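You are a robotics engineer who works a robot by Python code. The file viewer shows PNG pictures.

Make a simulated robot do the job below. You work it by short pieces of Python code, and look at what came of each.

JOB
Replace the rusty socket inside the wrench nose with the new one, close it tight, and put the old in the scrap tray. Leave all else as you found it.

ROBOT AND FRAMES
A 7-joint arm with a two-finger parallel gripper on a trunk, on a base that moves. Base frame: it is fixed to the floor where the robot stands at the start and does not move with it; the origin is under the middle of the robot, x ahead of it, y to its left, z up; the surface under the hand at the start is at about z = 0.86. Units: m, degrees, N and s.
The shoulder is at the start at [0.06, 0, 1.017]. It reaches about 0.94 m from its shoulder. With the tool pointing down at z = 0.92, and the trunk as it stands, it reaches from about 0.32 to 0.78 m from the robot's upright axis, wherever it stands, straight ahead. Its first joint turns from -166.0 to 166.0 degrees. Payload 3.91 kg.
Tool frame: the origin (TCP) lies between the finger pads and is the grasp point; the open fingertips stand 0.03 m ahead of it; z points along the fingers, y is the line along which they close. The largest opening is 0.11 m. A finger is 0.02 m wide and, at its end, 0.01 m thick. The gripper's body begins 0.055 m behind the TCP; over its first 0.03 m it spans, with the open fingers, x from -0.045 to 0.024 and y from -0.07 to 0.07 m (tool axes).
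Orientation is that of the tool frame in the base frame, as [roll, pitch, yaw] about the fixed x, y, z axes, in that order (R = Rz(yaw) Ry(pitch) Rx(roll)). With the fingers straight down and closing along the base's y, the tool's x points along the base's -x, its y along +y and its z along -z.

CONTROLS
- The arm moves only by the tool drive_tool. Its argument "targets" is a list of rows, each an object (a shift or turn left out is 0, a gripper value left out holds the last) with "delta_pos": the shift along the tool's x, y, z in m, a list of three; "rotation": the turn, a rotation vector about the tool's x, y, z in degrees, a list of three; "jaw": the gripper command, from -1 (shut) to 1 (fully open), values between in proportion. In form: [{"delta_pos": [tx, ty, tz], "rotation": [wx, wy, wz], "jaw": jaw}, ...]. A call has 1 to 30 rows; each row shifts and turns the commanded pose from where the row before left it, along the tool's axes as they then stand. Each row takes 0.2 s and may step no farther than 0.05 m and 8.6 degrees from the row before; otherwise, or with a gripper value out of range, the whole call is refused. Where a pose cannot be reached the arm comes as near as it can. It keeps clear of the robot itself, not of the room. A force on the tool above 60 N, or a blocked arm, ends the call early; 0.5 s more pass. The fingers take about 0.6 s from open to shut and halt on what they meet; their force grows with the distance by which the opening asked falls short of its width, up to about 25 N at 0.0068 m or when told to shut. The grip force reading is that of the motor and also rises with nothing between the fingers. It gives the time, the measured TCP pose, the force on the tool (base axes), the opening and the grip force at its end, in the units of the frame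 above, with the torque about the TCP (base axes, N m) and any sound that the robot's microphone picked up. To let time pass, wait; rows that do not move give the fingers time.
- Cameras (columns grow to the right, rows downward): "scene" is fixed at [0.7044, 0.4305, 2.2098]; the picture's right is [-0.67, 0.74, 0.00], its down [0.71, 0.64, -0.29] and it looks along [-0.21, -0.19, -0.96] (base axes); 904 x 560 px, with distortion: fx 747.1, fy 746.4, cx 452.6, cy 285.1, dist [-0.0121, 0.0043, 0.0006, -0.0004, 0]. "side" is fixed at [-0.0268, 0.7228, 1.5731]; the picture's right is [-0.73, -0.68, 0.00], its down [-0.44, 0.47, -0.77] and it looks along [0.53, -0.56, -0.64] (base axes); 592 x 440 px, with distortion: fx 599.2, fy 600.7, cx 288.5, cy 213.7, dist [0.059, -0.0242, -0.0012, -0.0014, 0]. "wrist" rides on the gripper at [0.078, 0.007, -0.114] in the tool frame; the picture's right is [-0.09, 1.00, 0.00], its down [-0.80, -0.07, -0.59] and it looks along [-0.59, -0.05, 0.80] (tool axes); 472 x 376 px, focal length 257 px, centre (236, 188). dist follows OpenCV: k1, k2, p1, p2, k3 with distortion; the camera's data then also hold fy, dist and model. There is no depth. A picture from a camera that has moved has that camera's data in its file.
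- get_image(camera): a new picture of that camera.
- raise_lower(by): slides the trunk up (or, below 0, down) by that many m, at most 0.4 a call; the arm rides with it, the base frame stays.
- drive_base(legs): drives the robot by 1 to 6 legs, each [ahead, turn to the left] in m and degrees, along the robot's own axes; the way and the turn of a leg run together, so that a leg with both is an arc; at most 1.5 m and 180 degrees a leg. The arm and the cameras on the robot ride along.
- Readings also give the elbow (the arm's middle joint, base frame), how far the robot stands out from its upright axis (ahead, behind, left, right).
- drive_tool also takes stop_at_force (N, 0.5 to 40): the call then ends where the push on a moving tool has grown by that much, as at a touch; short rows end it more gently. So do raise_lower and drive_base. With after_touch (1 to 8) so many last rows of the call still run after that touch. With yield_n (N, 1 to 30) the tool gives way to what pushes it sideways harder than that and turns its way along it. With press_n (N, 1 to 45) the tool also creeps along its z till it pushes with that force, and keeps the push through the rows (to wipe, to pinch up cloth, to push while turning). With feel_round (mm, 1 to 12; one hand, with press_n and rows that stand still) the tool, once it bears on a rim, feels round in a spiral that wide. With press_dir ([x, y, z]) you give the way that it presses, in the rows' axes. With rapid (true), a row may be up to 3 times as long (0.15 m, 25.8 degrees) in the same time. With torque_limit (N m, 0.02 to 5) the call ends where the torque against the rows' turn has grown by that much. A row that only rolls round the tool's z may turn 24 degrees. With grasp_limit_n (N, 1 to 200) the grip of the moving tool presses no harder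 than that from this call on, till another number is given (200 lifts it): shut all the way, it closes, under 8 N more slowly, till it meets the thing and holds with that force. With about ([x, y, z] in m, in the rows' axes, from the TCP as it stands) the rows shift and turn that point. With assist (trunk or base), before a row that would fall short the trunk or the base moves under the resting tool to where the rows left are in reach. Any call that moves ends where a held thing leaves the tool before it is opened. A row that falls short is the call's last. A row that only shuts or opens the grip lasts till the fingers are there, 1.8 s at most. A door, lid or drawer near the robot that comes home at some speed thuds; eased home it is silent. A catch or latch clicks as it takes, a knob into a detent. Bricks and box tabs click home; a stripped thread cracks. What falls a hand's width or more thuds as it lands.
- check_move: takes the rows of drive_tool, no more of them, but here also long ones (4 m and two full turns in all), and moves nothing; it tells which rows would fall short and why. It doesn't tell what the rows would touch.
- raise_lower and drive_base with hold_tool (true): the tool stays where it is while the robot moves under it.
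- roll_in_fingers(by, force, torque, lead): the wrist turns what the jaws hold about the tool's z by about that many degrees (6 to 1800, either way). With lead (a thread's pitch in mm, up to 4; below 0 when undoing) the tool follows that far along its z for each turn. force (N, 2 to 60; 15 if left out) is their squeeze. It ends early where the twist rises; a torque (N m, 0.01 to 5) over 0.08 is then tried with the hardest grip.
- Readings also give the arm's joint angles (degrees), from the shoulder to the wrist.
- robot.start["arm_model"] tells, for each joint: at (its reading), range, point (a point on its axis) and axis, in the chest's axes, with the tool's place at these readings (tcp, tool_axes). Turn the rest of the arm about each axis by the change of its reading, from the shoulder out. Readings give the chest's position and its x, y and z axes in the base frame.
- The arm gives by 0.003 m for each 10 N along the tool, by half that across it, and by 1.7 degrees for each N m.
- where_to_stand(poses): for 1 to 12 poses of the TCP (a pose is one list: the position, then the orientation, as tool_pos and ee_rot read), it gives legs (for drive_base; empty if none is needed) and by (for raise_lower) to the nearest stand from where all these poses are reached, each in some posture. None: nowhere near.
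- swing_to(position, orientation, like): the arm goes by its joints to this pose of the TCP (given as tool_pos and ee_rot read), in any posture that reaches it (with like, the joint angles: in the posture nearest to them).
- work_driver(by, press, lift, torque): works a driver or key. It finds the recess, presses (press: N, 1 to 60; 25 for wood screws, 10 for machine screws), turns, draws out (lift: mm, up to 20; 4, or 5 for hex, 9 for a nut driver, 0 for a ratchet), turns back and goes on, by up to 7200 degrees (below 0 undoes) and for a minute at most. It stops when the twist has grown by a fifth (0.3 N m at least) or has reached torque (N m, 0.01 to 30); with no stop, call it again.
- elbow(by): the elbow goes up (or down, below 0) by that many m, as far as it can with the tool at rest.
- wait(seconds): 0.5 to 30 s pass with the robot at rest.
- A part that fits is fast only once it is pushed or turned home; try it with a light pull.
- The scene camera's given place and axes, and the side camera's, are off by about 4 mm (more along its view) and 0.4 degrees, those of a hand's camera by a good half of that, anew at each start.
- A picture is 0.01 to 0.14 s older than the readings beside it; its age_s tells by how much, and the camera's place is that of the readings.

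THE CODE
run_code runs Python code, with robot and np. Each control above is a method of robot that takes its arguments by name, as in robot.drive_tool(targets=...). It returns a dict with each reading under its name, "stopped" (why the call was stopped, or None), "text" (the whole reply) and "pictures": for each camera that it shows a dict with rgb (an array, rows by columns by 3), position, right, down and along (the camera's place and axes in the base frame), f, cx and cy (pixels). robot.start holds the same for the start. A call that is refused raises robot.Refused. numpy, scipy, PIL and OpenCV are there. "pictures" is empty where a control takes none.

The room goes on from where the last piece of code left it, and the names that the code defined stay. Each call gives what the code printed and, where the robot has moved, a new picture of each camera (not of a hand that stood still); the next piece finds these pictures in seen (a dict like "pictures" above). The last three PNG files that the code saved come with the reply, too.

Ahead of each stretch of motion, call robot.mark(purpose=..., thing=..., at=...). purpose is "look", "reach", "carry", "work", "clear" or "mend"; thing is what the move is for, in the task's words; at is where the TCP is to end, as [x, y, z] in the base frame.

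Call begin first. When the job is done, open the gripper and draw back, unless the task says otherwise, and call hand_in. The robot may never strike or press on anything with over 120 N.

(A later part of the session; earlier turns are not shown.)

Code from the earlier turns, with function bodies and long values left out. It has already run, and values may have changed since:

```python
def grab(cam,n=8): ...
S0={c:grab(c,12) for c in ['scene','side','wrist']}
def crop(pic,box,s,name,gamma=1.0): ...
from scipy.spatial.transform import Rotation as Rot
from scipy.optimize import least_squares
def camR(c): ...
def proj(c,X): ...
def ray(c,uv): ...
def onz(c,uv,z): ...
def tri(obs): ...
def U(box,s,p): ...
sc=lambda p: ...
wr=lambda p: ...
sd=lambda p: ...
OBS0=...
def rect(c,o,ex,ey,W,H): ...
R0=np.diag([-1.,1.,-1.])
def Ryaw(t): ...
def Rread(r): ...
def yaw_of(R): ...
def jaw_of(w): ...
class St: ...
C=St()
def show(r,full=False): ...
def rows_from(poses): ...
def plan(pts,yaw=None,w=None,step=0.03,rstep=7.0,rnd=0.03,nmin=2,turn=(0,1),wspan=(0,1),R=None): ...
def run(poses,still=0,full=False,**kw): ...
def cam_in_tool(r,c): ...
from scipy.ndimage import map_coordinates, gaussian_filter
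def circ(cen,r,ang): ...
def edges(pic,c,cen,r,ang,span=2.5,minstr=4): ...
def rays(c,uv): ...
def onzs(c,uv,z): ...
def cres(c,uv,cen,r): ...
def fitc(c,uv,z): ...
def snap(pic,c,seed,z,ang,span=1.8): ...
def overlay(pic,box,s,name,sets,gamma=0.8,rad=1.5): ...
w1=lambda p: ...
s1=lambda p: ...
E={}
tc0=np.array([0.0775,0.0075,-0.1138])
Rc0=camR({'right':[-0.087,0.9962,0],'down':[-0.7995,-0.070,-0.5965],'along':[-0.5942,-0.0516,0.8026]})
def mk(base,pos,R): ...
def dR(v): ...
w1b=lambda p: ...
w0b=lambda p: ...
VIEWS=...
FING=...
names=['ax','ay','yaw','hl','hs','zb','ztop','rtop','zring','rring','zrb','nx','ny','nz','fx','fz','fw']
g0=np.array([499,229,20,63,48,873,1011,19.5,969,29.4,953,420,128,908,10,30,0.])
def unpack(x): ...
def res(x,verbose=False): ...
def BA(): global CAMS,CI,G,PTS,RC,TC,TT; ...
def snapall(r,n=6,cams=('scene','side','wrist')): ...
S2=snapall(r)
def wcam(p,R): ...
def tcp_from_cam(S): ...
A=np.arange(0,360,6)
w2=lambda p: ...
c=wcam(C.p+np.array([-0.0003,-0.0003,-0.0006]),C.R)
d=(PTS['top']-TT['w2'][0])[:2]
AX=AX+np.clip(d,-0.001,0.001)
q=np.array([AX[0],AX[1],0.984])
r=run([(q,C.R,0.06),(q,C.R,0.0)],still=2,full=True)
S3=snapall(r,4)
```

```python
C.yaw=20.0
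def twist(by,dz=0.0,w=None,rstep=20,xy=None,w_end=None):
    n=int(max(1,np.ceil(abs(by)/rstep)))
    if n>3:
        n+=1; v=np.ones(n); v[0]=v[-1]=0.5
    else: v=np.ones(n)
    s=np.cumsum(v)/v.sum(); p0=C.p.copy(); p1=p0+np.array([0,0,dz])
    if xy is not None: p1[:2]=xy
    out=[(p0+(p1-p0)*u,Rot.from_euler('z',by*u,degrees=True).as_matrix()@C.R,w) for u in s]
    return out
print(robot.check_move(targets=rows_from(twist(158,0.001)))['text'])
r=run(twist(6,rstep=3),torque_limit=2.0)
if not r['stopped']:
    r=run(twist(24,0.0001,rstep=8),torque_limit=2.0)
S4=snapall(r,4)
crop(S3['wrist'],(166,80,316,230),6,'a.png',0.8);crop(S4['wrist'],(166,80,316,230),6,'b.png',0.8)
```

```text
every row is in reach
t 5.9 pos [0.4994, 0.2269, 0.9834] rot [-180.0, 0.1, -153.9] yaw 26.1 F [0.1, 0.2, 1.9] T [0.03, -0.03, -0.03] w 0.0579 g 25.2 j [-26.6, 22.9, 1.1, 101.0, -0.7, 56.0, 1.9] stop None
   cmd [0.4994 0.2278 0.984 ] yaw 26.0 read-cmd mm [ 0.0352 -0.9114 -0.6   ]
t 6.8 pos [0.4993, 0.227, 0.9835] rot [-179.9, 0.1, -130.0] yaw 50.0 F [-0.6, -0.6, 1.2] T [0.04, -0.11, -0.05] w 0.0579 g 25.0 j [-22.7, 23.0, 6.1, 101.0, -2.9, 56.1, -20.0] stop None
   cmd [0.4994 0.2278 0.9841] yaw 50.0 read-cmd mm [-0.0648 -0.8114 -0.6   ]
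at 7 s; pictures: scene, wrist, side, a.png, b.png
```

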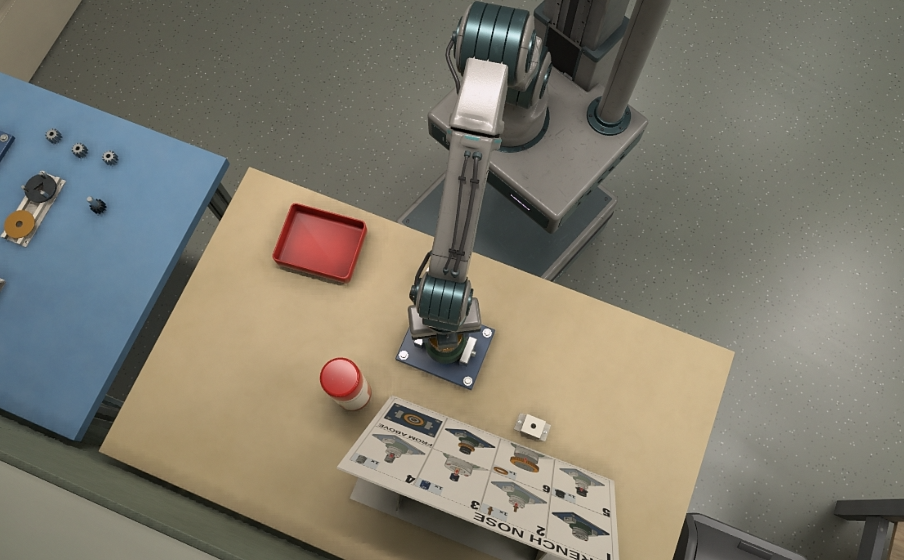

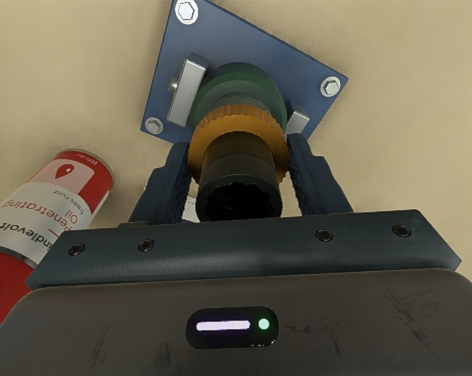

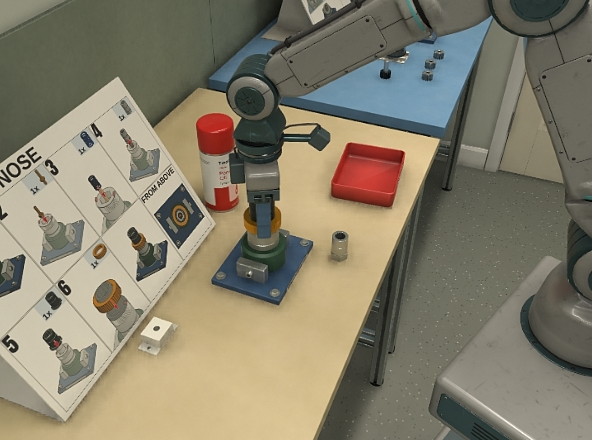

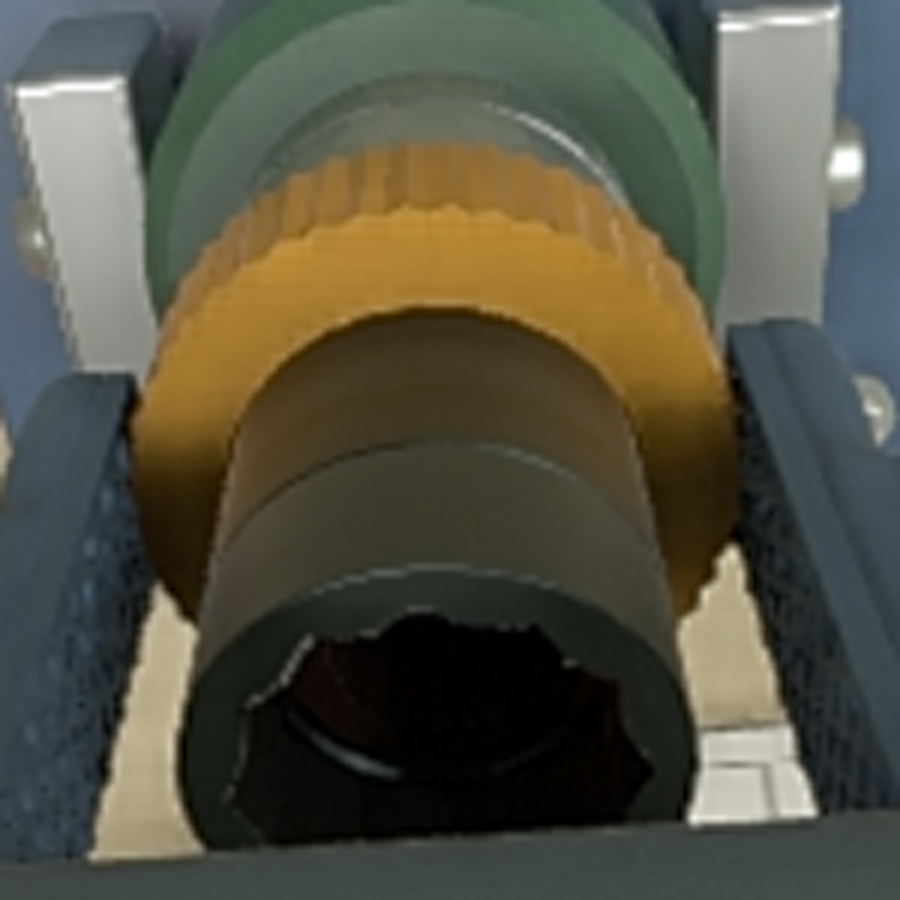

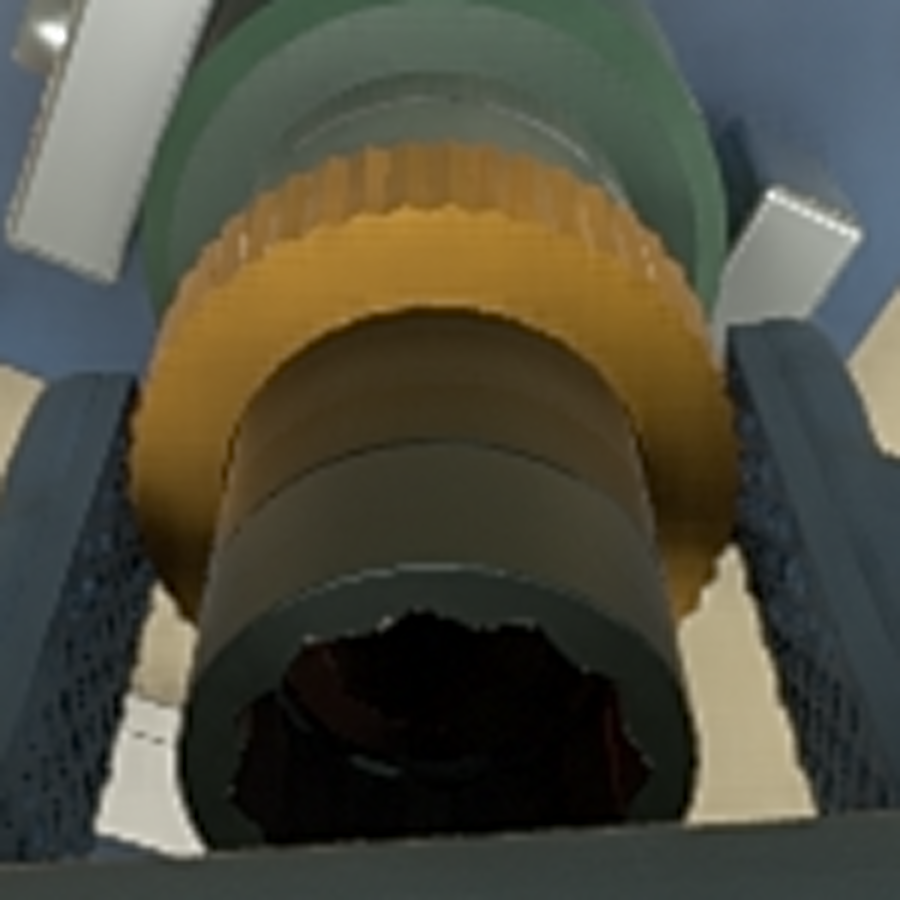

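```python
r=run(twist(140,0.0013),still=3,torque_limit=1.0,full=True)
S5=snapall(r,4)
turned=170
c=wcam(C.p+np.array([-0.0001,-0.0003,-0.0004]),C.R)
overlay(S5['wrist'],(116,0,366,250),5,'a.png',[proj(c,circ(*CI['top'],A)),proj(c,circ(*CI['ring'],A)),proj(c,[PTS[k] for k in 'ABCD'])])
```

```text
time: 9.0
tool_pos: [0.4991, 0.2277, 0.986]
ee_rot: [-179.8, -0.1, 10.1]
contact_force: [0.3, -0.7, 0.2]
mean force: [-0.26, -0.53, -0.04]
torque: [0.12, 0.11, 0.01]
gripper_width: 0.0579
grasp_force: 24.9
joint angles: [-0.9, 26.2, 34.5, 101.0, -17.1, 58.0, -148.3]
elbow: [0.2542, 0.0233, 1.3462]
joints allow a turn about the tool's z of: [360.0, -60.0]
trunk travel left (down, up): [-0.462, 0.148]
robot x, y, heading: [-0.0017, -0.0006, -0.2]
stands out: [0.6, 0.25, 0.287, 0.258]
chest position: [-0.0009, 0.0, 1.0172]
chest axes: [[1.0, 0.0, 0.0], [0.0, 1.0, 0.0], [0.0, 0.0, 1.0]]
   cmd [0.4994 0.2278 0.9854] yaw -170.0 read-cmd mm [-0.2648 -0.1114  0.6   ]
at 9 s; pictures: scene, wrist, side, a.png
```

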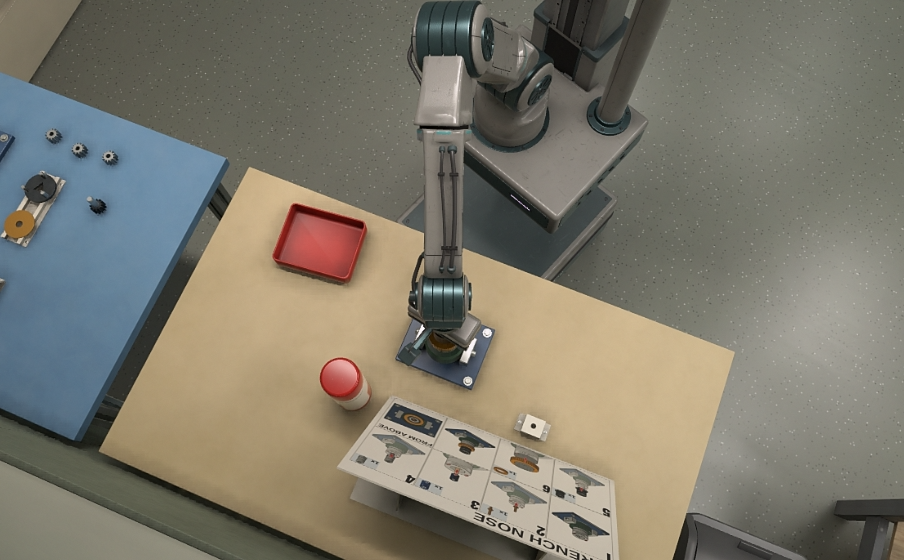

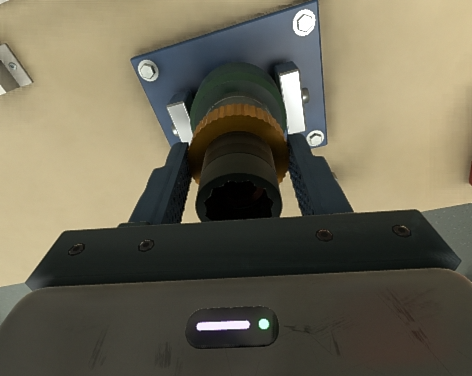

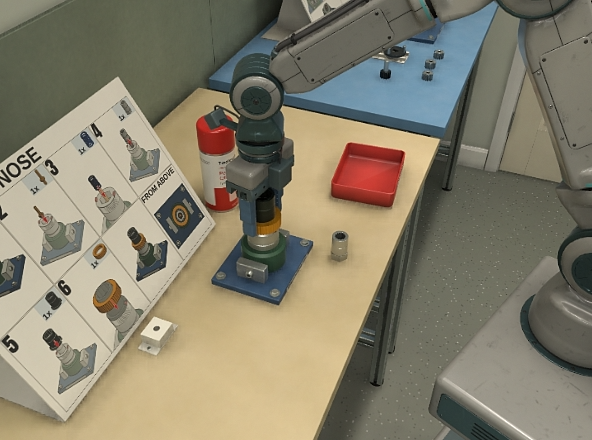

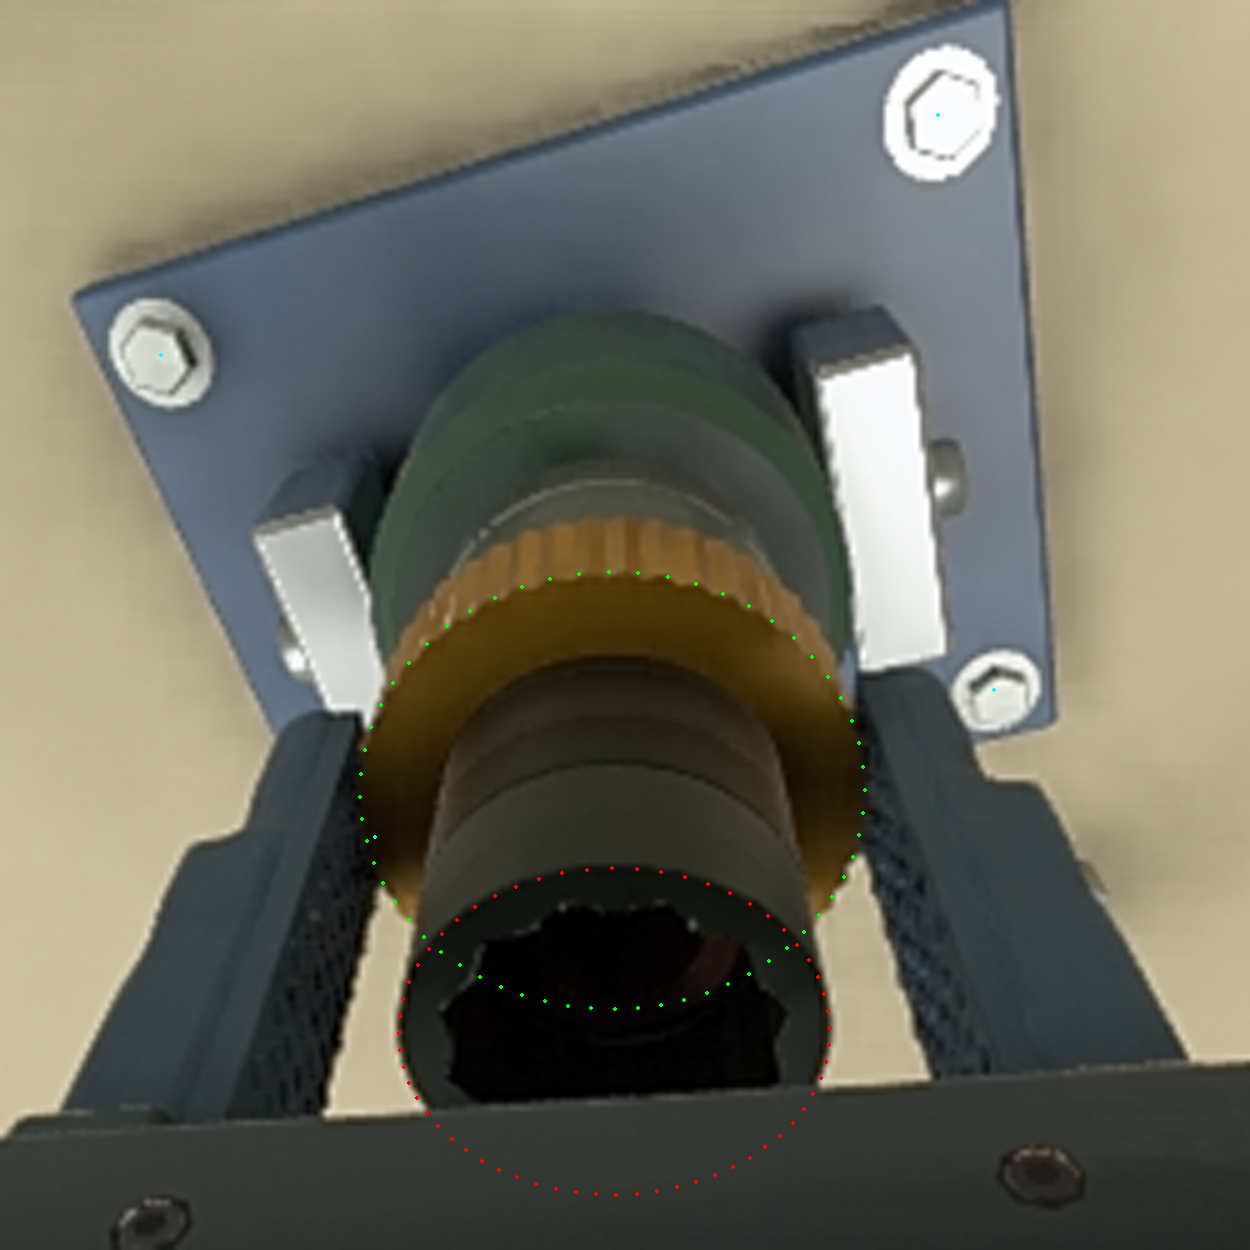

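```python
w5=lambda p:U((116,0),5,p)
E['w5top']=snap(S5['wrist'],c,[w5(p) for p in [(400,1030),(830,1025),(615,867),(424,1103)]],1.0095,np.arange(190+75,190+290,4),1.3)
VIEWS.append(dict(name='w5',p=C.p+np.array([-0.0001,-0.0002,-0.0003]),R=C.R.copy(),pts=dict(C=w5((161,353)),D=w5((941,113)),A=w5((996,690))),circ={'top':E['w5top'][0]}))
BA()
for n,(p,R) in TT.items(): print(n,p,PTS['top']-p)
def regrip(back,dz=0.0):
    ps=[(C.p.copy(),C.R.copy(),0.068)]+twist(back,dz,rstep=23)
    ps+=[(ps[-1][0],ps[-1][1],0.0)]
    return run(ps,still=1)
print(robot.check_move(targets=rows_from(twist(-300,rstep=23)))['text'])
r=regrip(-300)
if not r['stopped']:
    r=run(twist(300,0.0025+0.0008),still=3,torque_limit=1.0,full=True); turned+=300
S6=snapall(r,4)
crop(S6['side'],(220,170,310,270),9,'b.png',0.8)
```

```text
pri rms 0.51 
scene rms 0.30 [-0.1  0.2 -0.4 -0.2  0.7  0.  -0.3  0.2 -0.2  0.1  0.3 -0.4]
side rms 0.37 [-0.1 -0.4 -0.   0.1  0.   0.3 -0.5 -0.9 -0.1  0.2]
s0top rms 0.18 
s0ring rms 0.30 
s0rb rms 0.65 
w0 rms 0.38 [ 0.3 -0.2  0.6 -0.1 -0.8  0.4  0.3 -0.1 -0.1  0.2]
w0top rms 0.39 
w0ring rms 0.39 
w1 rms 0.30 [-0.   0.6  0.5  0.2 -0.2  0.1  0.   0.1]
w1top rms 0.42 
w1ring rms 0.41 
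w2 rms 0.39 [-0.5 -0.2  0.2  0.5]
w2top rms 0.56 
w2ring rms 0.56 
w5 rms 0.42 [ 0.1 -0.3 -0.7 -0.6 -0.2 -0.2]
w5top rms 0.34 
f0 rms 0.68 [-0.8 -0.   0.1  0.6  0.8 -0.2 -0.1  1.4]
f1 rms 0.62 [ 0.4  0.2  0.4 -1.  -0.3  0.1 -0.7 -1. ]
{'ax': '499.5+-0.3', 'ay': '227.6+-0.3', 'yaw': '20.2+-0.1', 'hl': '62.9+-0.2', 'hs': '47.9+-0.2', 'zb': '873.1+-1.1', 'ztop': '1009.2+-0.9', 'rtop': '19.7+-0.1', 'zring': '968.4+-1.0', 'rring': '29.4+-0.1', 'zrb': '951.2+-1.1', 'nx': '420.8+-0.5', 'ny': '125.7+-0.5', 'nz': '906.0+-1.4', 'fx': '9.3+-0.2', 'fz': '29.9+-0.7', 'fw': '1.9+-0.5'}
[[ 0.07 -0.16  2.02  0.03 -0.08 -0.13]
 [ 0.27  2.33  0.79 -0.02 -0.03 -0.22]
 [ 0.53 -1.7   0.78 -0.2   0.01 -0.  ]
 [-0.27  0.43 -0.07  0.03  0.01  0.  ]
 [ 0.05 -0.3  -0.04  0.01 -0.02 -0.  ]
 [ 0.26 -0.09  0.32 -0.   -0.03 -0.01]
 [-0.05 -0.   -0.21  0.04 -0.04  0.02]]
w0 [0.4585 0.1256 1.1865] [ 0.041   0.102  -0.1773]
w1 [0.4986 0.2279 1.0513] [ 0.001  -0.0003 -0.042 ]
w2 [0.4996 0.2273 0.9837] [-0.      0.0003  0.0255]
w5 [0.4992 0.2276 0.9849] [ 0.0003 -0.      0.0243]
every row is in reach
t 13.8 pos [0.4996, 0.2282, 0.9857] rot [180.0, 0.0, 69.9] yaw -110.1 F [2.4, -0.8, 0.1] T [-0.04, 0.02, -0.06] w 0.0579 g 24.8 j [-48.4, 24.9, -27.1, 100.9, 13.3, 57.2, 126.3] stop None
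   mean force: [0.99, 0.38, 0.41]
   cmd [0.4994 0.2278 0.9854] yaw -110.0 read-cmd mm [0.2352 0.3886 0.3   ]
time: 17.7
tool_pos: [0.4988, 0.2289, 0.9864]
ee_rot: [-179.9, -0.2, 10.4]
contact_force: [1.0, -3.0, -3.5]
mean force: [1.48, -2.77, -4.51]
torque: [-0.01, 0.01, -0.04]
gripper_width: 0.0579
grasp_force: 25.1
joint angles: [-0.8, 26.1, 34.7, 100.9, -17.3, 58.1, -148.4]
elbow: [0.2545, 0.0233, 1.346]
joints allow a turn about the tool's z of: [360.0, -60.0]
trunk travel left (down, up): [-0.462, 0.148]
robot x, y, heading: [-0.0017, -0.0006, -0.2]
stands out: [0.601, 0.25, 0.287, 0.258]
chest position: [-0.0004, -0.0001, 1.0175]
chest axes: [[1.0, 0.0, -0.0005], [0.0, 1.0, 0.0], [0.0005, 0.0, 1.0]]
   cmd [0.4994 0.2278 0.9887] yaw -170.0 read-cmd mm [-0.5648  1.0886 -2.3   ]
at 18 s; pictures: scene, wrist, side, b.png
```

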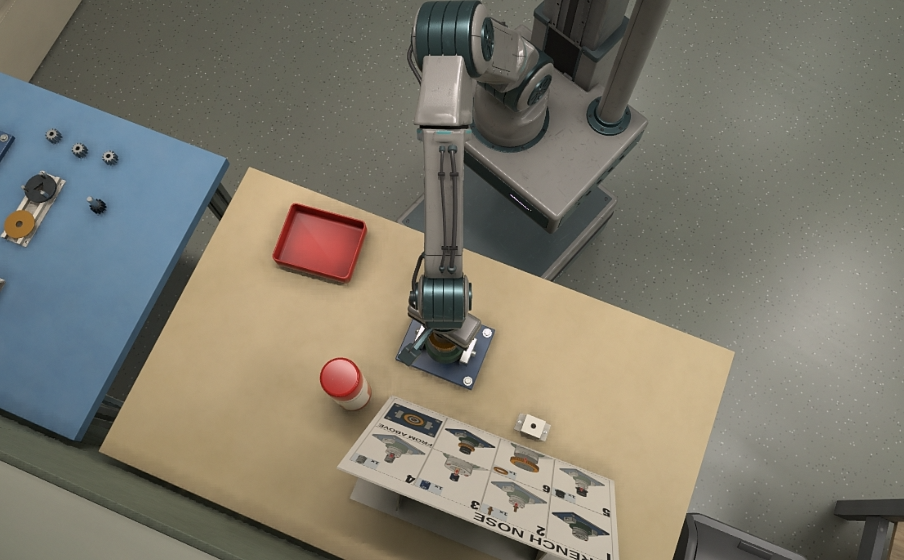

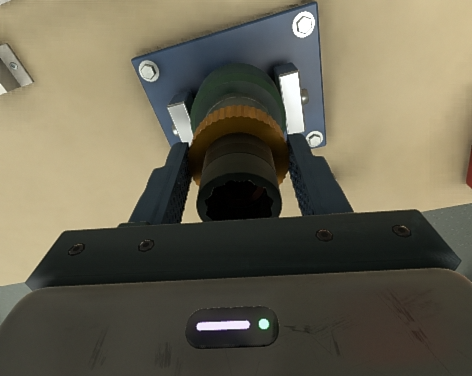

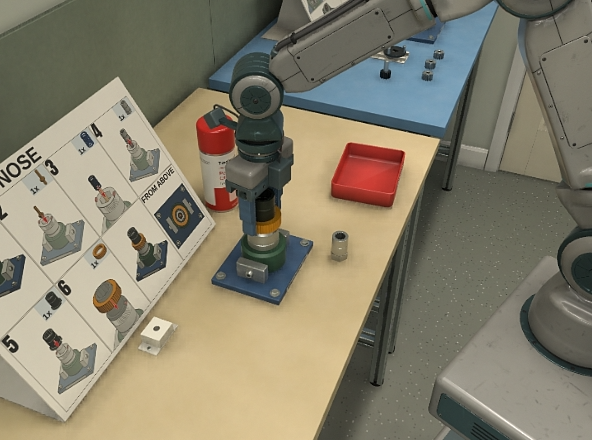

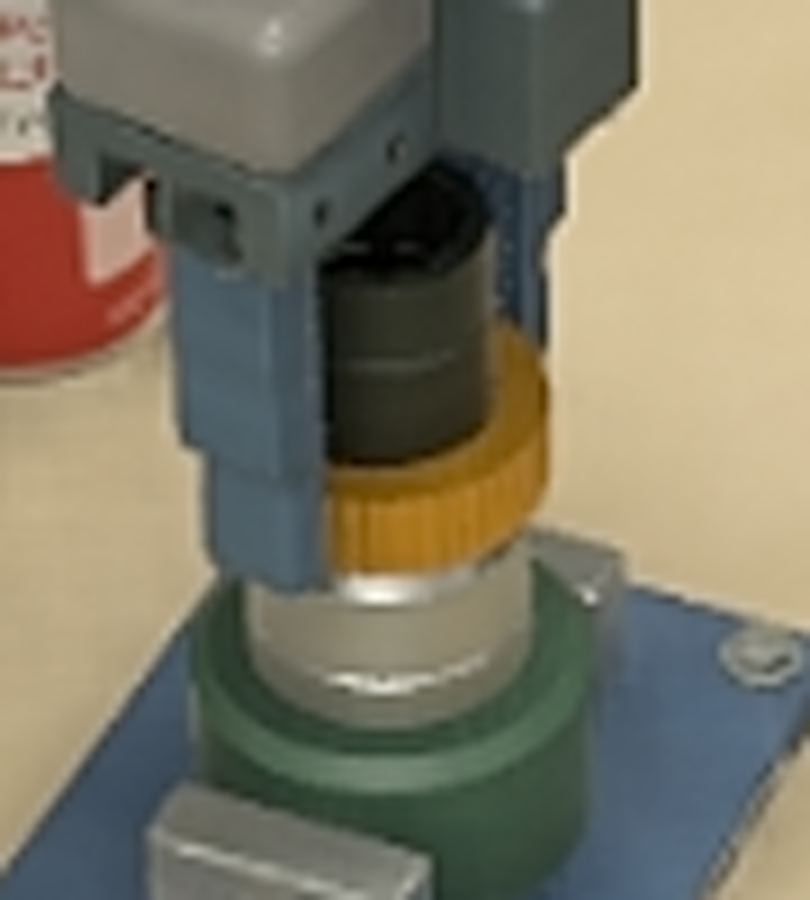

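```python
NA=PTS['top'][:2].copy()
def ring_z(S,z0,ang=np.arange(150,200,2),r=0.0294):
    e=edges(S['side'],CAMS['side'],(NA[0],NA[1],z0),r,ang,1.6)
    return least_squares(lambda z:cres(CAMS['side'],e,(NA[0],NA[1],z[0]/1000),r),[z0*1000],loss='soft_l1',f_scale=0.2).x[0]
for n,S,dz in[('0',S0,0),('3',S3,0),('5',S5,.001),('6',S6,.0027)]:
    print(n,'bottom %.2f top %.2f inner %.2f'%(ring_z(S,0.9512+dz),ring_z(S,0.9684+dz),ring_z(S,0.9684+dz,r=0.0202)))
def top_in_tool(S,zrel,ang=np.arange(75,290,4),r0=0.0197,xy=(0,0),span=3):
    # circle seen by the wrist camera, in a frame with the TCP at 0 and yaw 0
    c=wcam(np.zeros(3),R0)
    e=edges(S['wrist'],c,(xy[0],xy[1],zrel),r0,ang,span)
    p,sg=fitc(c,e,zrel)
    e=edges(S['wrist'],c,(p[0],p[1],zrel),p[2],ang,1.2)
    p,sg=fitc(c,e,zrel); return p*1000,sg,e
for n,S,z in[('2',S2,.0255),('3',S3,.0255),('5',S5,.0243),('6',S6,.0224)]:
    print(n,top_in_tool(S,z)[:2],top_in_tool(S,-0.0153,np.arange(100,262,3),0.0294)[:2])
crop(S5['wrist'],(166,80,316,230),6,'a.png',0.8);crop(S6['wrist'],(166,80,316,230),6,'b.png',0.8)
```

```text
0 bottom 950.09 top 968.59 inner 968.31
3 bottom 950.41 top 968.58 inner 968.25
5 bottom 952.21 top 969.45 inner 969.30
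6 bottom 953.40 top 971.28 inner 970.91
2 (array([ 0.13  ,  0.2677, 19.7249]), np.float64(0.2313500110438252)) (array([ 0.3819,  0.2208, 29.6878]), np.float64(0.24133599300092307))
3 (array([-0.0892,  0.0046, 19.7601]), np.float64(0.24579936408182113)) (array([ 0.5093,  0.1676, 29.999 ]), np.float64(0.26950722178065717))
5 (array([-0.2699,  0.0558, 19.7907]), np.float64(0.10533427348508227)) (array([ 0.5415, -0.0728, 29.9831]), np.float64(0.2511357834594767))
6 (array([ 0.7774,  0.1198, 19.8812]), np.float64(0.14107169960051258)) (array([ 1.6936,  0.0954, 30.2617]), np.float64(0.3099244452079865))
at 18 s; pictures: a.png, b.png
```

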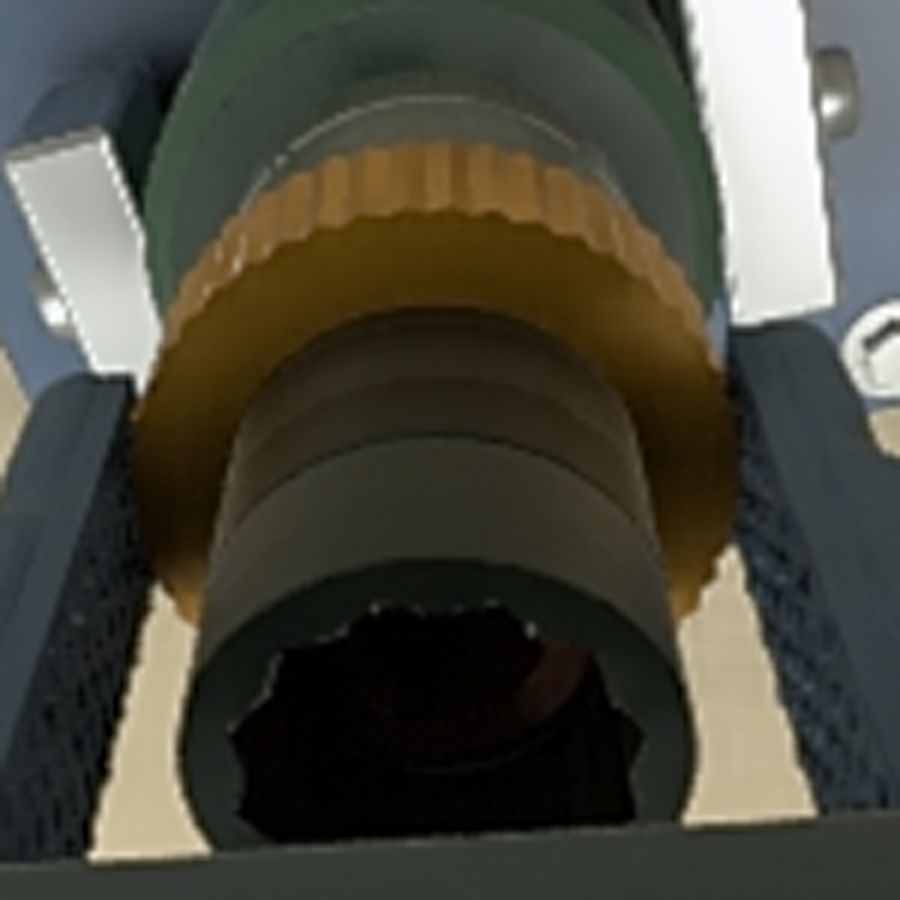

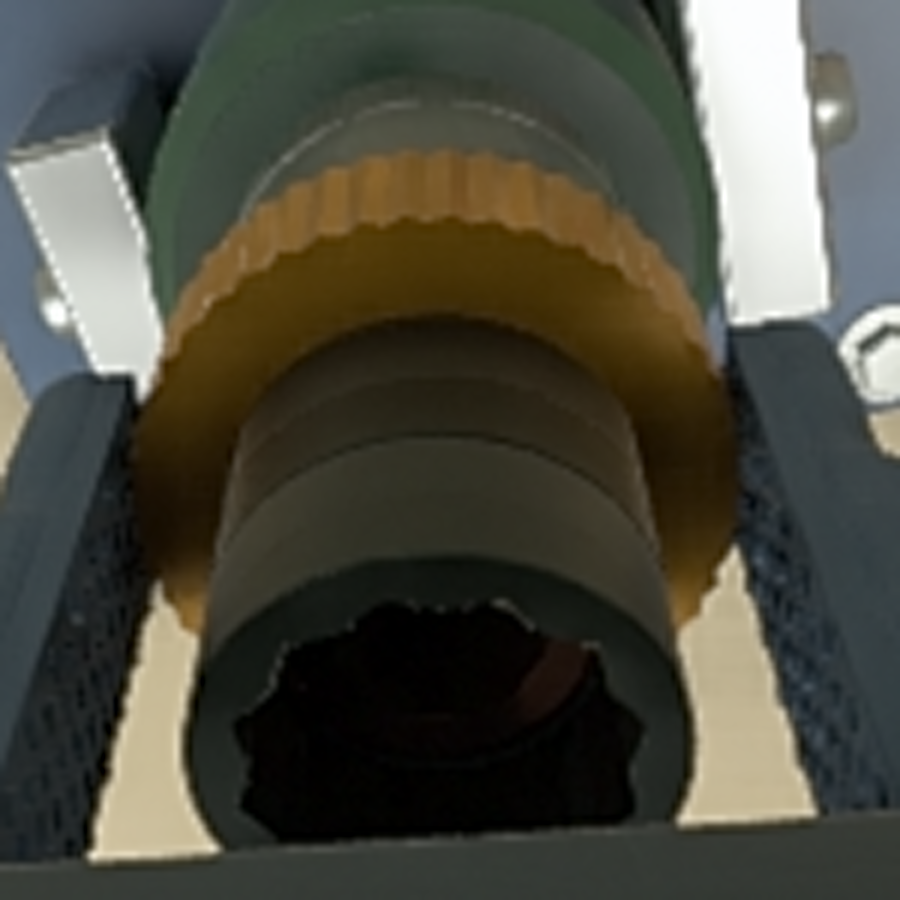

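```python
def regrip(back,dz=0.0):
    ps=[(C.p.copy(),C.R.copy(),0.068)]+twist(back,dz,rstep=23)
    ps+=[(ps[-1][0],ps[-1][1],None),(ps[-1][0],ps[-1][1],0.0)]
    return run(ps,still=1)
def meanF(r): return np.array(r.get('mean force',r['contact_force']))
def undo_stroke():
    global turned
    zt=0.984+0.002*turned/360
    r=regrip(-300,zt-C.p[2])
    assert not r['stopped']
    r=run(twist(300,0.002*300/360+0.0012),still=3,torque_limit=1.0); turned+=300
    S=snapall(r,3,('side','wrist'))
    dz=0.002*turned/360
    print('turned',turned,'expected %.2f'%(968.58+dz*1000),'top %.2f inner %.2f'%(ring_z(S,0.9686+dz+0.0005),ring_z(S,0.9683+dz+0.0005,r=0.0202)),top_in_tool(S,-0.0153,np.arange(100,262,3),0.0294)[0])
    return r,S
r,S7=undo_stroke()
crop(S7['side'],(220,170,310,270),9,'b.png',0.8)
```

```text
t 23.4 pos [0.4986, 0.2292, 0.9864] rot [-179.8, 0.2, 69.9] yaw -110.1 F [0.2, -1.0, 0.3] T [0.06, -0.01, -0.01] w 0.0578 g 25.4 j [-48.1, 24.9, -26.8, 100.6, 13.0, 57.8, 126.5] stop None
   mean force: [-0.05, -0.26, 0.19]
   cmd [0.4994 0.2278 0.9866] yaw -110.0 read-cmd mm [-0.7648  1.3886 -0.2111]
t 27.3 pos [0.4997, 0.2265, 0.9884] rot [-179.9, -0.1, 10.0] yaw -170.0 F [2.3, 1.2, -0.6] T [0.0, -0.01, 0.05] w 0.0578 g 25.0 j [-0.8, 26.0, 34.6, 100.8, -16.9, 58.3, -148.4] stop None
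   mean force: [1.93, 0.82, -0.43]
   cmd [0.4994 0.2278 0.9895] yaw -170.0 read-cmd mm [ 0.3352 -1.3114 -1.0778]
turned 770 expected 972.86 top 972.76 inner 972.52 [ 1.774  -0.087  30.4086]
at 27 s; pictures: scene, wrist, side, b.png
```

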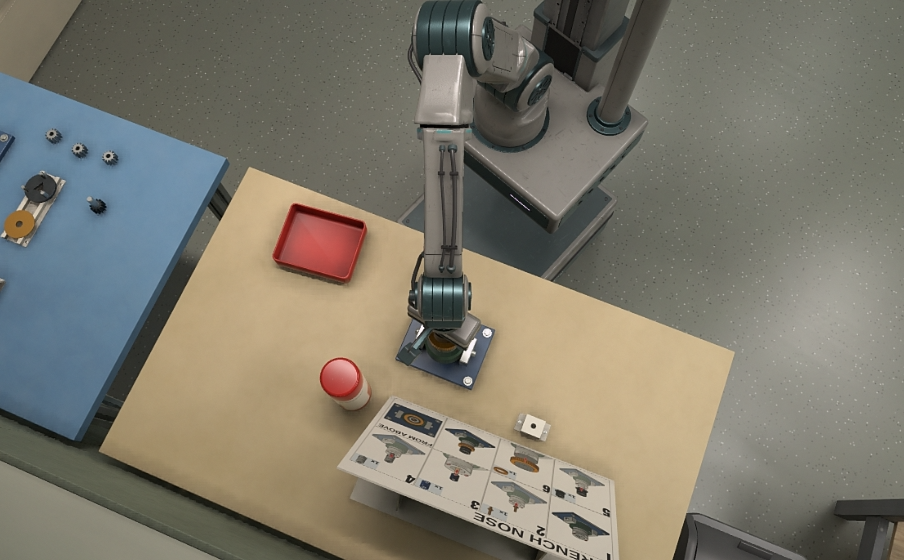

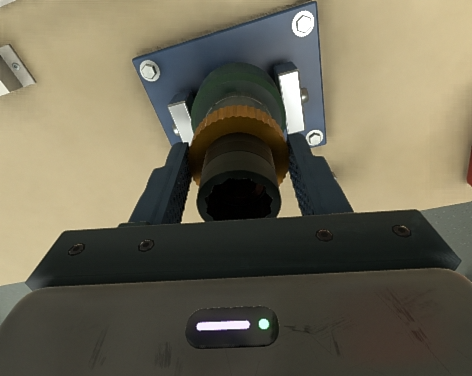

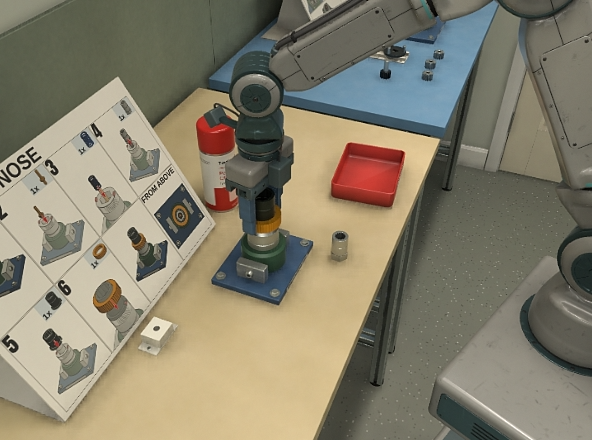

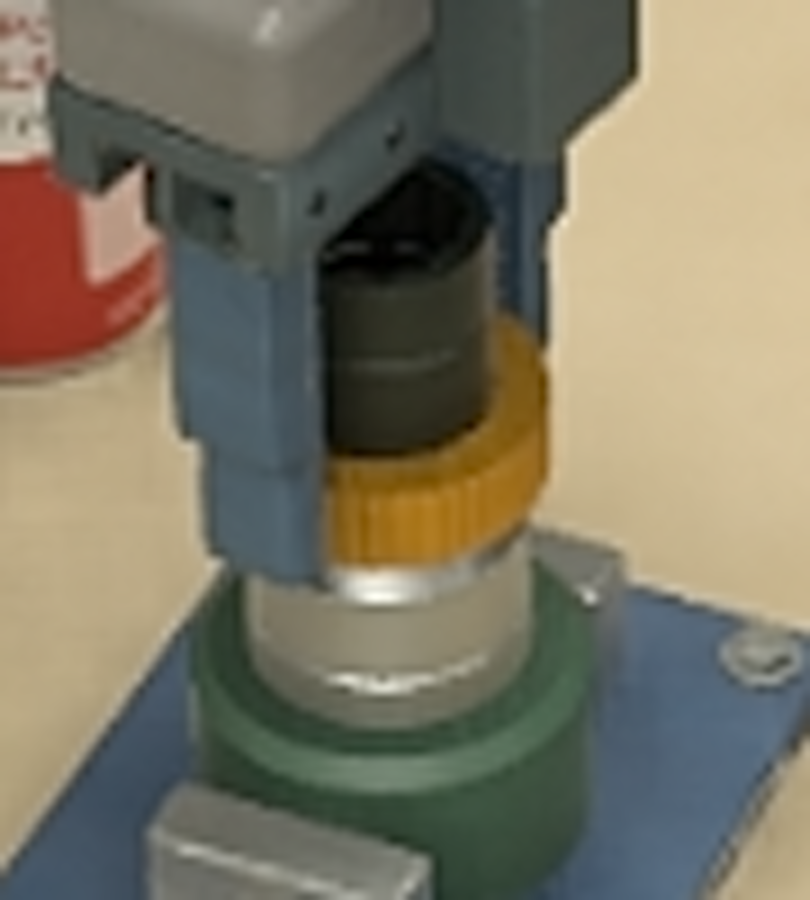

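```python
RING_AT=np.array([0.40,0.355])
robot.mark(purpose='carry',thing='ring nut (lift off and lay aside)',at=[RING_AT[0],RING_AT[1],0.892])
p0=C.p.copy()
r=run([(p0+np.array([0.0005,0.0001,0.0012]),C.R,None),(p0+np.array([0.001,0.0002,0.003]),C.R,None)],still=2,stop_at_force=7,full=True)
S8=snapall(r,3,('side','wrist'))
print(ring_z(S8,0.976),top_in_tool(S8,-0.0153,np.arange(100,262,3),0.0294)[0])
crop(S8['side'],(220,170,310,270),9,'b.png',0.8)
```

```text
time: 28.5
tool_pos: [0.4997, 0.2265, 0.9884]
ee_rot: [-179.8, -0.1, 9.9]
contact_force: [1.4, 1.5, -0.6]
torque: [-0.01, -0.01, 0.06]
gripper_width: 0.0578
grasp_force: 24.5
joint angles: [-0.8, 26.0, 34.6, 100.8, -16.9, 58.2, -148.3]
elbow: [0.2547, 0.0243, 1.3455]
joints allow a turn about the tool's z of: [360.0, -60.0]
trunk travel left (down, up): [-0.462, 0.148]
robot x, y, heading: [-0.0017, -0.0006, -0.2]
stands out: [0.601, 0.25, 0.287, 0.258]
chest position: [-0.0007, 0.0002, 1.0177]
chest axes: [[1.0, 0.0, -0.0003], [0.0, 1.0, -0.0003], [0.0003, 0.0003, 1.0]]
stopped in row 3: the force on the tool changed by as much as was asked; the commanded pose now lies on the row's line, as far along as the tool got
   cmd [0.5004 0.228  0.9925] yaw -170.0 read-cmd mm [-0.6648 -1.5114 -4.0778]
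973.0085612663828 [ 1.6694 -0.0892 30.3126]
at 28 s; pictures: scene, wrist, side, b.png
```

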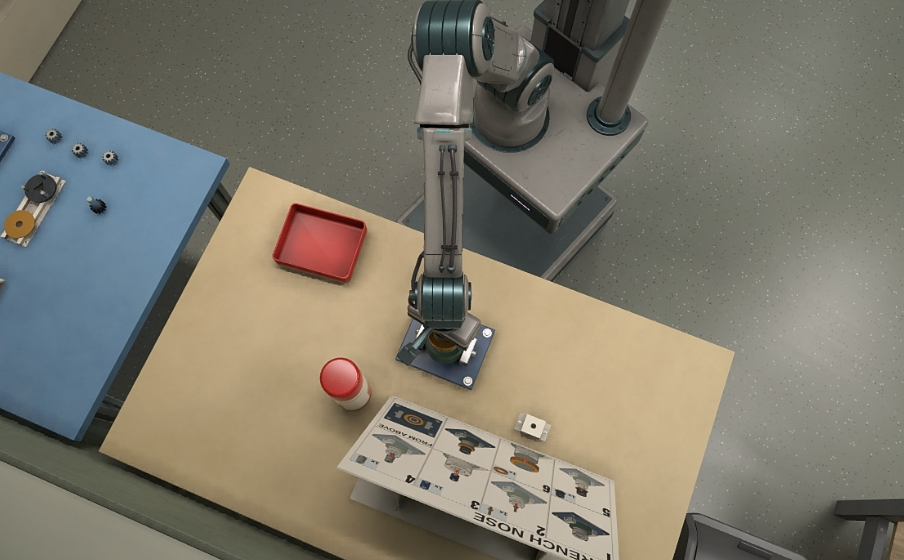

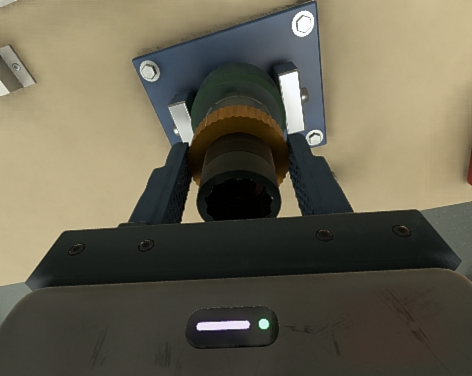

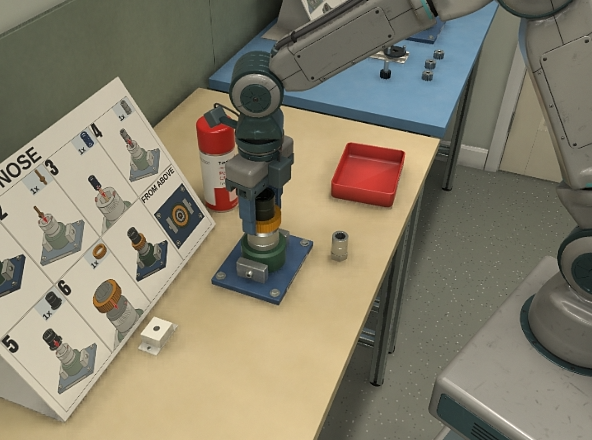

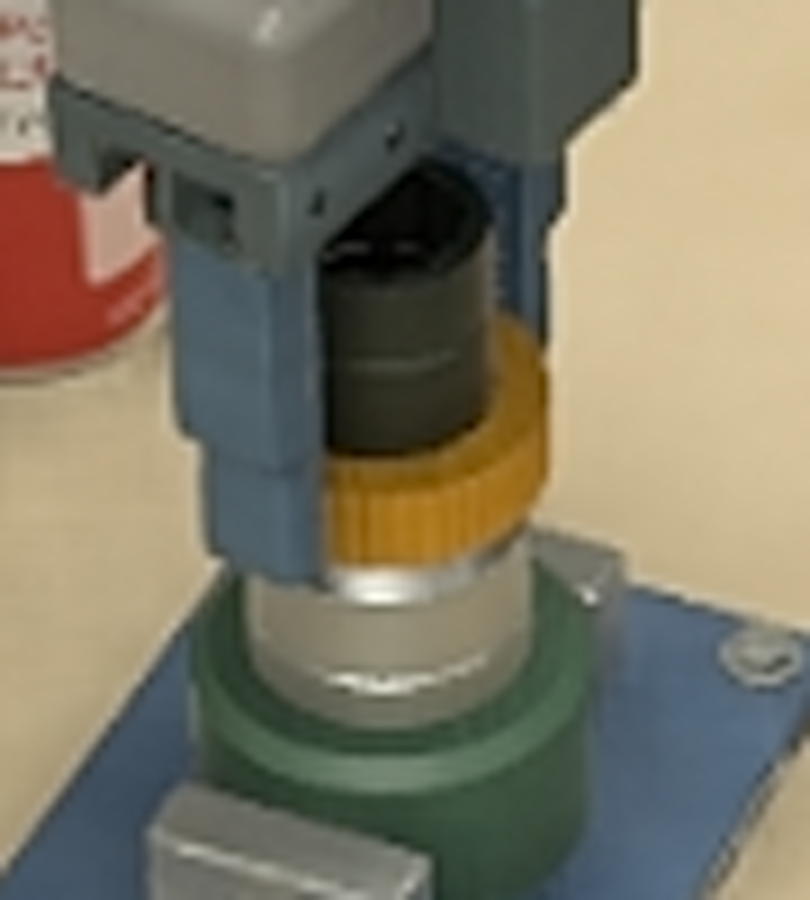

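```python
C.p=np.array([0.4994,0.2278,0.9893])
robot.mark(purpose='work',thing='ring nut of the wrench nose (unscrew)',at=[AX[0],AX[1],0.991])
def regrip(back,dz=0.0,xy=None):
    ps=[(C.p.copy(),C.R.copy(),0.068)]+twist(back,dz,rstep=23,xy=xy)
    ps+=[(ps[-1][0],ps[-1][1],0.0)]
    return run(ps,still=1)
def undo_stroke():
    global turned
    zt=0.984+0.002*turned/360
    r=regrip(-300,zt-C.p[2],AX+np.array([0.0002,-0.0007]))
    assert not r['stopped']
    S=snapall(r,2,('wrist',)); print('  in grip',top_in_tool(S,-0.0153,np.arange(100,262,3),0.0294)[0])
    r=run(twist(300,0.002*300/360+0.0022,xy=AX),still=3,torque_limit=1.0); turned+=300
    S=snapall(r,3,('side','wrist'))
    dz=0.002*turned/360
    print('turned',turned,'expected %.2f'%(968.58+dz*1000),'top %.2f inner %.2f'%(ring_z(S,0.9686+dz+0.001),ring_z(S,0.9683+dz+0.001,r=0.0202)),top_in_tool(S,-0.0153,np.arange(100,262,3),0.0294)[0])
    return r,S
r,S9=undo_stroke()
crop(S9['side'],(220,170,310,270),9,'b.png',0.8)
```

```text
t 33.2 pos [0.4986, 0.2273, 0.9873] rot [-179.9, 0.1, 69.9] yaw -110.1 F [-0.3, -2.2, 0.5] T [-0.04, 0.06, -0.04] w 0.0578 g 24.8 j [-47.5, 24.6, -25.9, 100.7, 12.5, 57.6, 127.0] stop None
   mean force: [-0.33, -0.36, 0.67]
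   cmd [0.4996 0.2271 0.9883] yaw -110.0 read-cmd mm [-0.9648  0.1886 -0.9778]
  in grip [ 1.7178  0.1812 30.3146]
t 37.1 pos [0.4986, 0.2268, 0.9875] rot [180.0, -0.1, 10.3] yaw -169.7 F [-2.7, -0.1, -7.1] T [0.02, 0.02, 0.05] w 0.0578 g 25.1 j [-0.6, 26.0, 35.0, 100.7, -17.0, 58.6, -148.4] stop None
   mean force: [-1.82, -0.98, -7.22]
   cmd [0.4994 0.2278 0.9921] yaw -170.0 read-cmd mm [-0.7648 -1.0114 -4.6444]
turned 1070 expected 974.52 top 974.44 inner 974.11 [ 1.7189 -0.0293 30.3582]
at 37 s; pictures: scene, wrist, side, b.png
```

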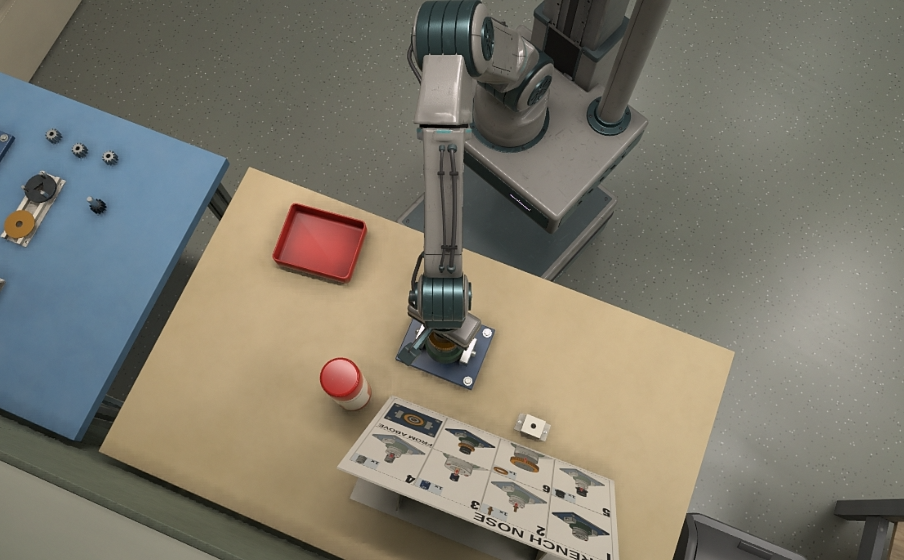

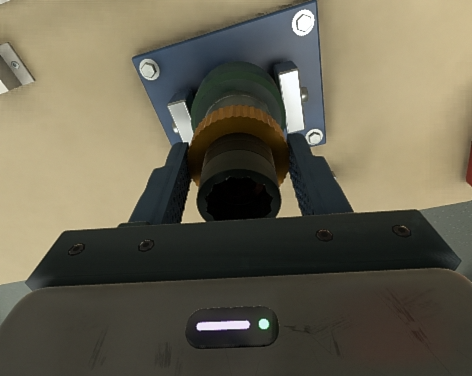

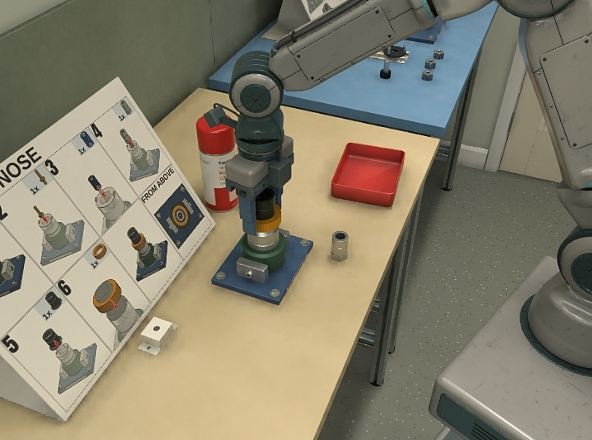

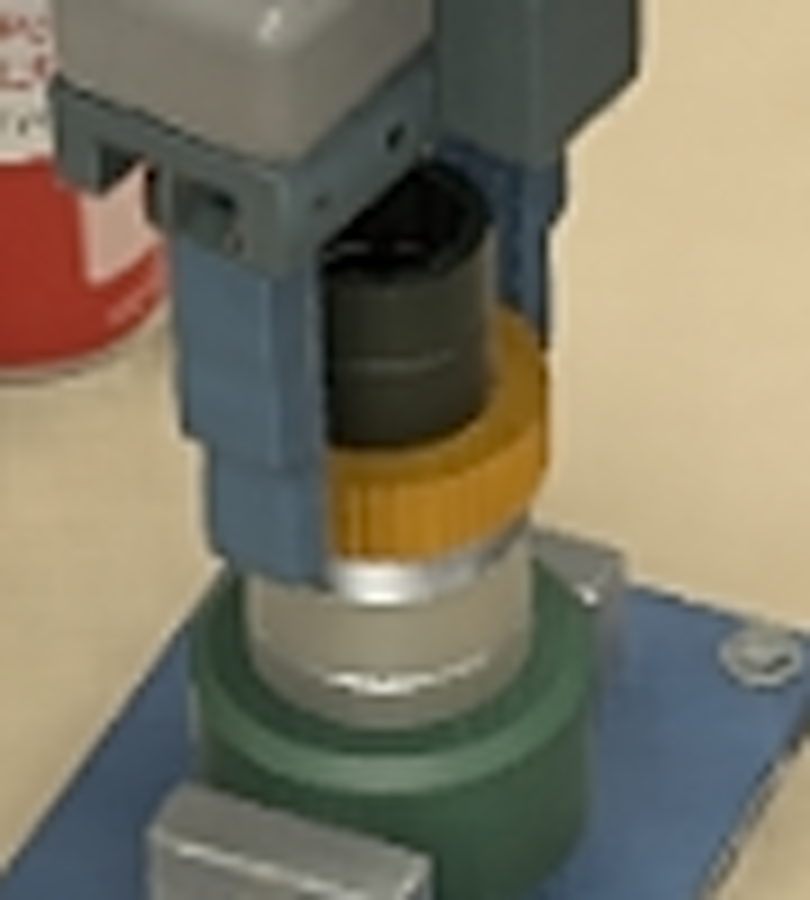

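```python
def edgels(pic,c,X,Tn,span=2.0,minstr=6):
    uv=proj(c,X); t=proj(c,X+Tn*1e-4)-uv; t/=np.linalg.norm(t,axis=1)[:,None]; n=np.stack([t[:,1],-t[:,0]],1)
    im=pic['f32'] if 'f32' in pic else pic['rgb'].astype(float)
    s=np.arange(-span-0.5,span+0.51,0.1)
    P=uv[:,None,:]+s[None,:,None]*n[:,None,:]-0.5
    prof=np.stack([map_coordinates(im[...,k],[P[...,1],P[...,0]],order=3,mode='nearest') for k in range(3)],-1)
    dv=prof[:,10:]-prof[:,:-10]; g=np.linalg.norm(dv,axis=2); ss=s[5:-5]
    j=g.argmax(1); H,W=im.shape[:2]
    ok=(j>0)&(j<len(ss)-1)&(g.max(1)>minstr)&(uv[:,0]>3)&(uv[:,0]<W-3)&(uv[:,1]>3)&(uv[:,1]<H-3)
    return uv+ss[j][:,None]*n,n,ok
def cpts(cen,r,ang):
    a=np.radians(ang); return circ(cen,r,ang),np.stack([-np.sin(a),np.cos(a),0*a],1)
def lpts(a,b,n):
    t=np.linspace(0.04,0.96,n)[:,None]; d=(b-a)/np.linalg.norm(b-a); return a+(b-a)*t,np.tile(d,(n,1))
PY=np.radians(G['yaw']); PU=np.array([np.cos(PY),np.sin(PY),0]); PW=np.array([-np.sin(PY),np.cos(PY),0])
def pl(u,w,z): return np.array([NA[0],NA[1],z])+PU*u+PW*w
def topl(X): d=np.array(X)-np.array([NA[0],NA[1],0]); return np.array([d@PU,d@PW,d[2]])*1000
print('plate corner A',topl(tri([(CAMS['w1'],w1b((64,131))),(CAMS['w5'],w5((1058,722))),(CAMS['side'],sd((905,532)))])[0]))
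print('plate corner C',topl(tri([(CAMS['w1'],w1b((939,722))),(CAMS['w5'],w5((72,302))),(CAMS['side'],sd((90,838)))])[0]))
print('block',topl(tri([(CAMS['w2'],w2((850,310))),(CAMS['w0'],wr((1033,368))),(CAMS['side'],sd((513,768)))])[0]))
for k in 'AB':
    print(snap(S2['wrist'],CAMS['w2'],proj(CAMS['w2'],circ(PTS[k],0.008,A)),PTS[k][2],A)[1:],PTS[k])
```

```text
plate corner A [-58.6033 -74.1142 871.3971]
plate corner C [ 58.4624  74.5134 870.3429]
block [-24.1467  51.2129 901.3102]
(array([0.4764, 0.1522, 0.0082]), np.float64(0.09809686367609792)) [0.4763 0.152  0.8731]
(array([0.433 , 0.27  , 0.0082]), np.float64(0.07312388580950013)) [0.4328 0.2701 0.8731]
at 37 s; pictures: none, as the robot has not moved
```

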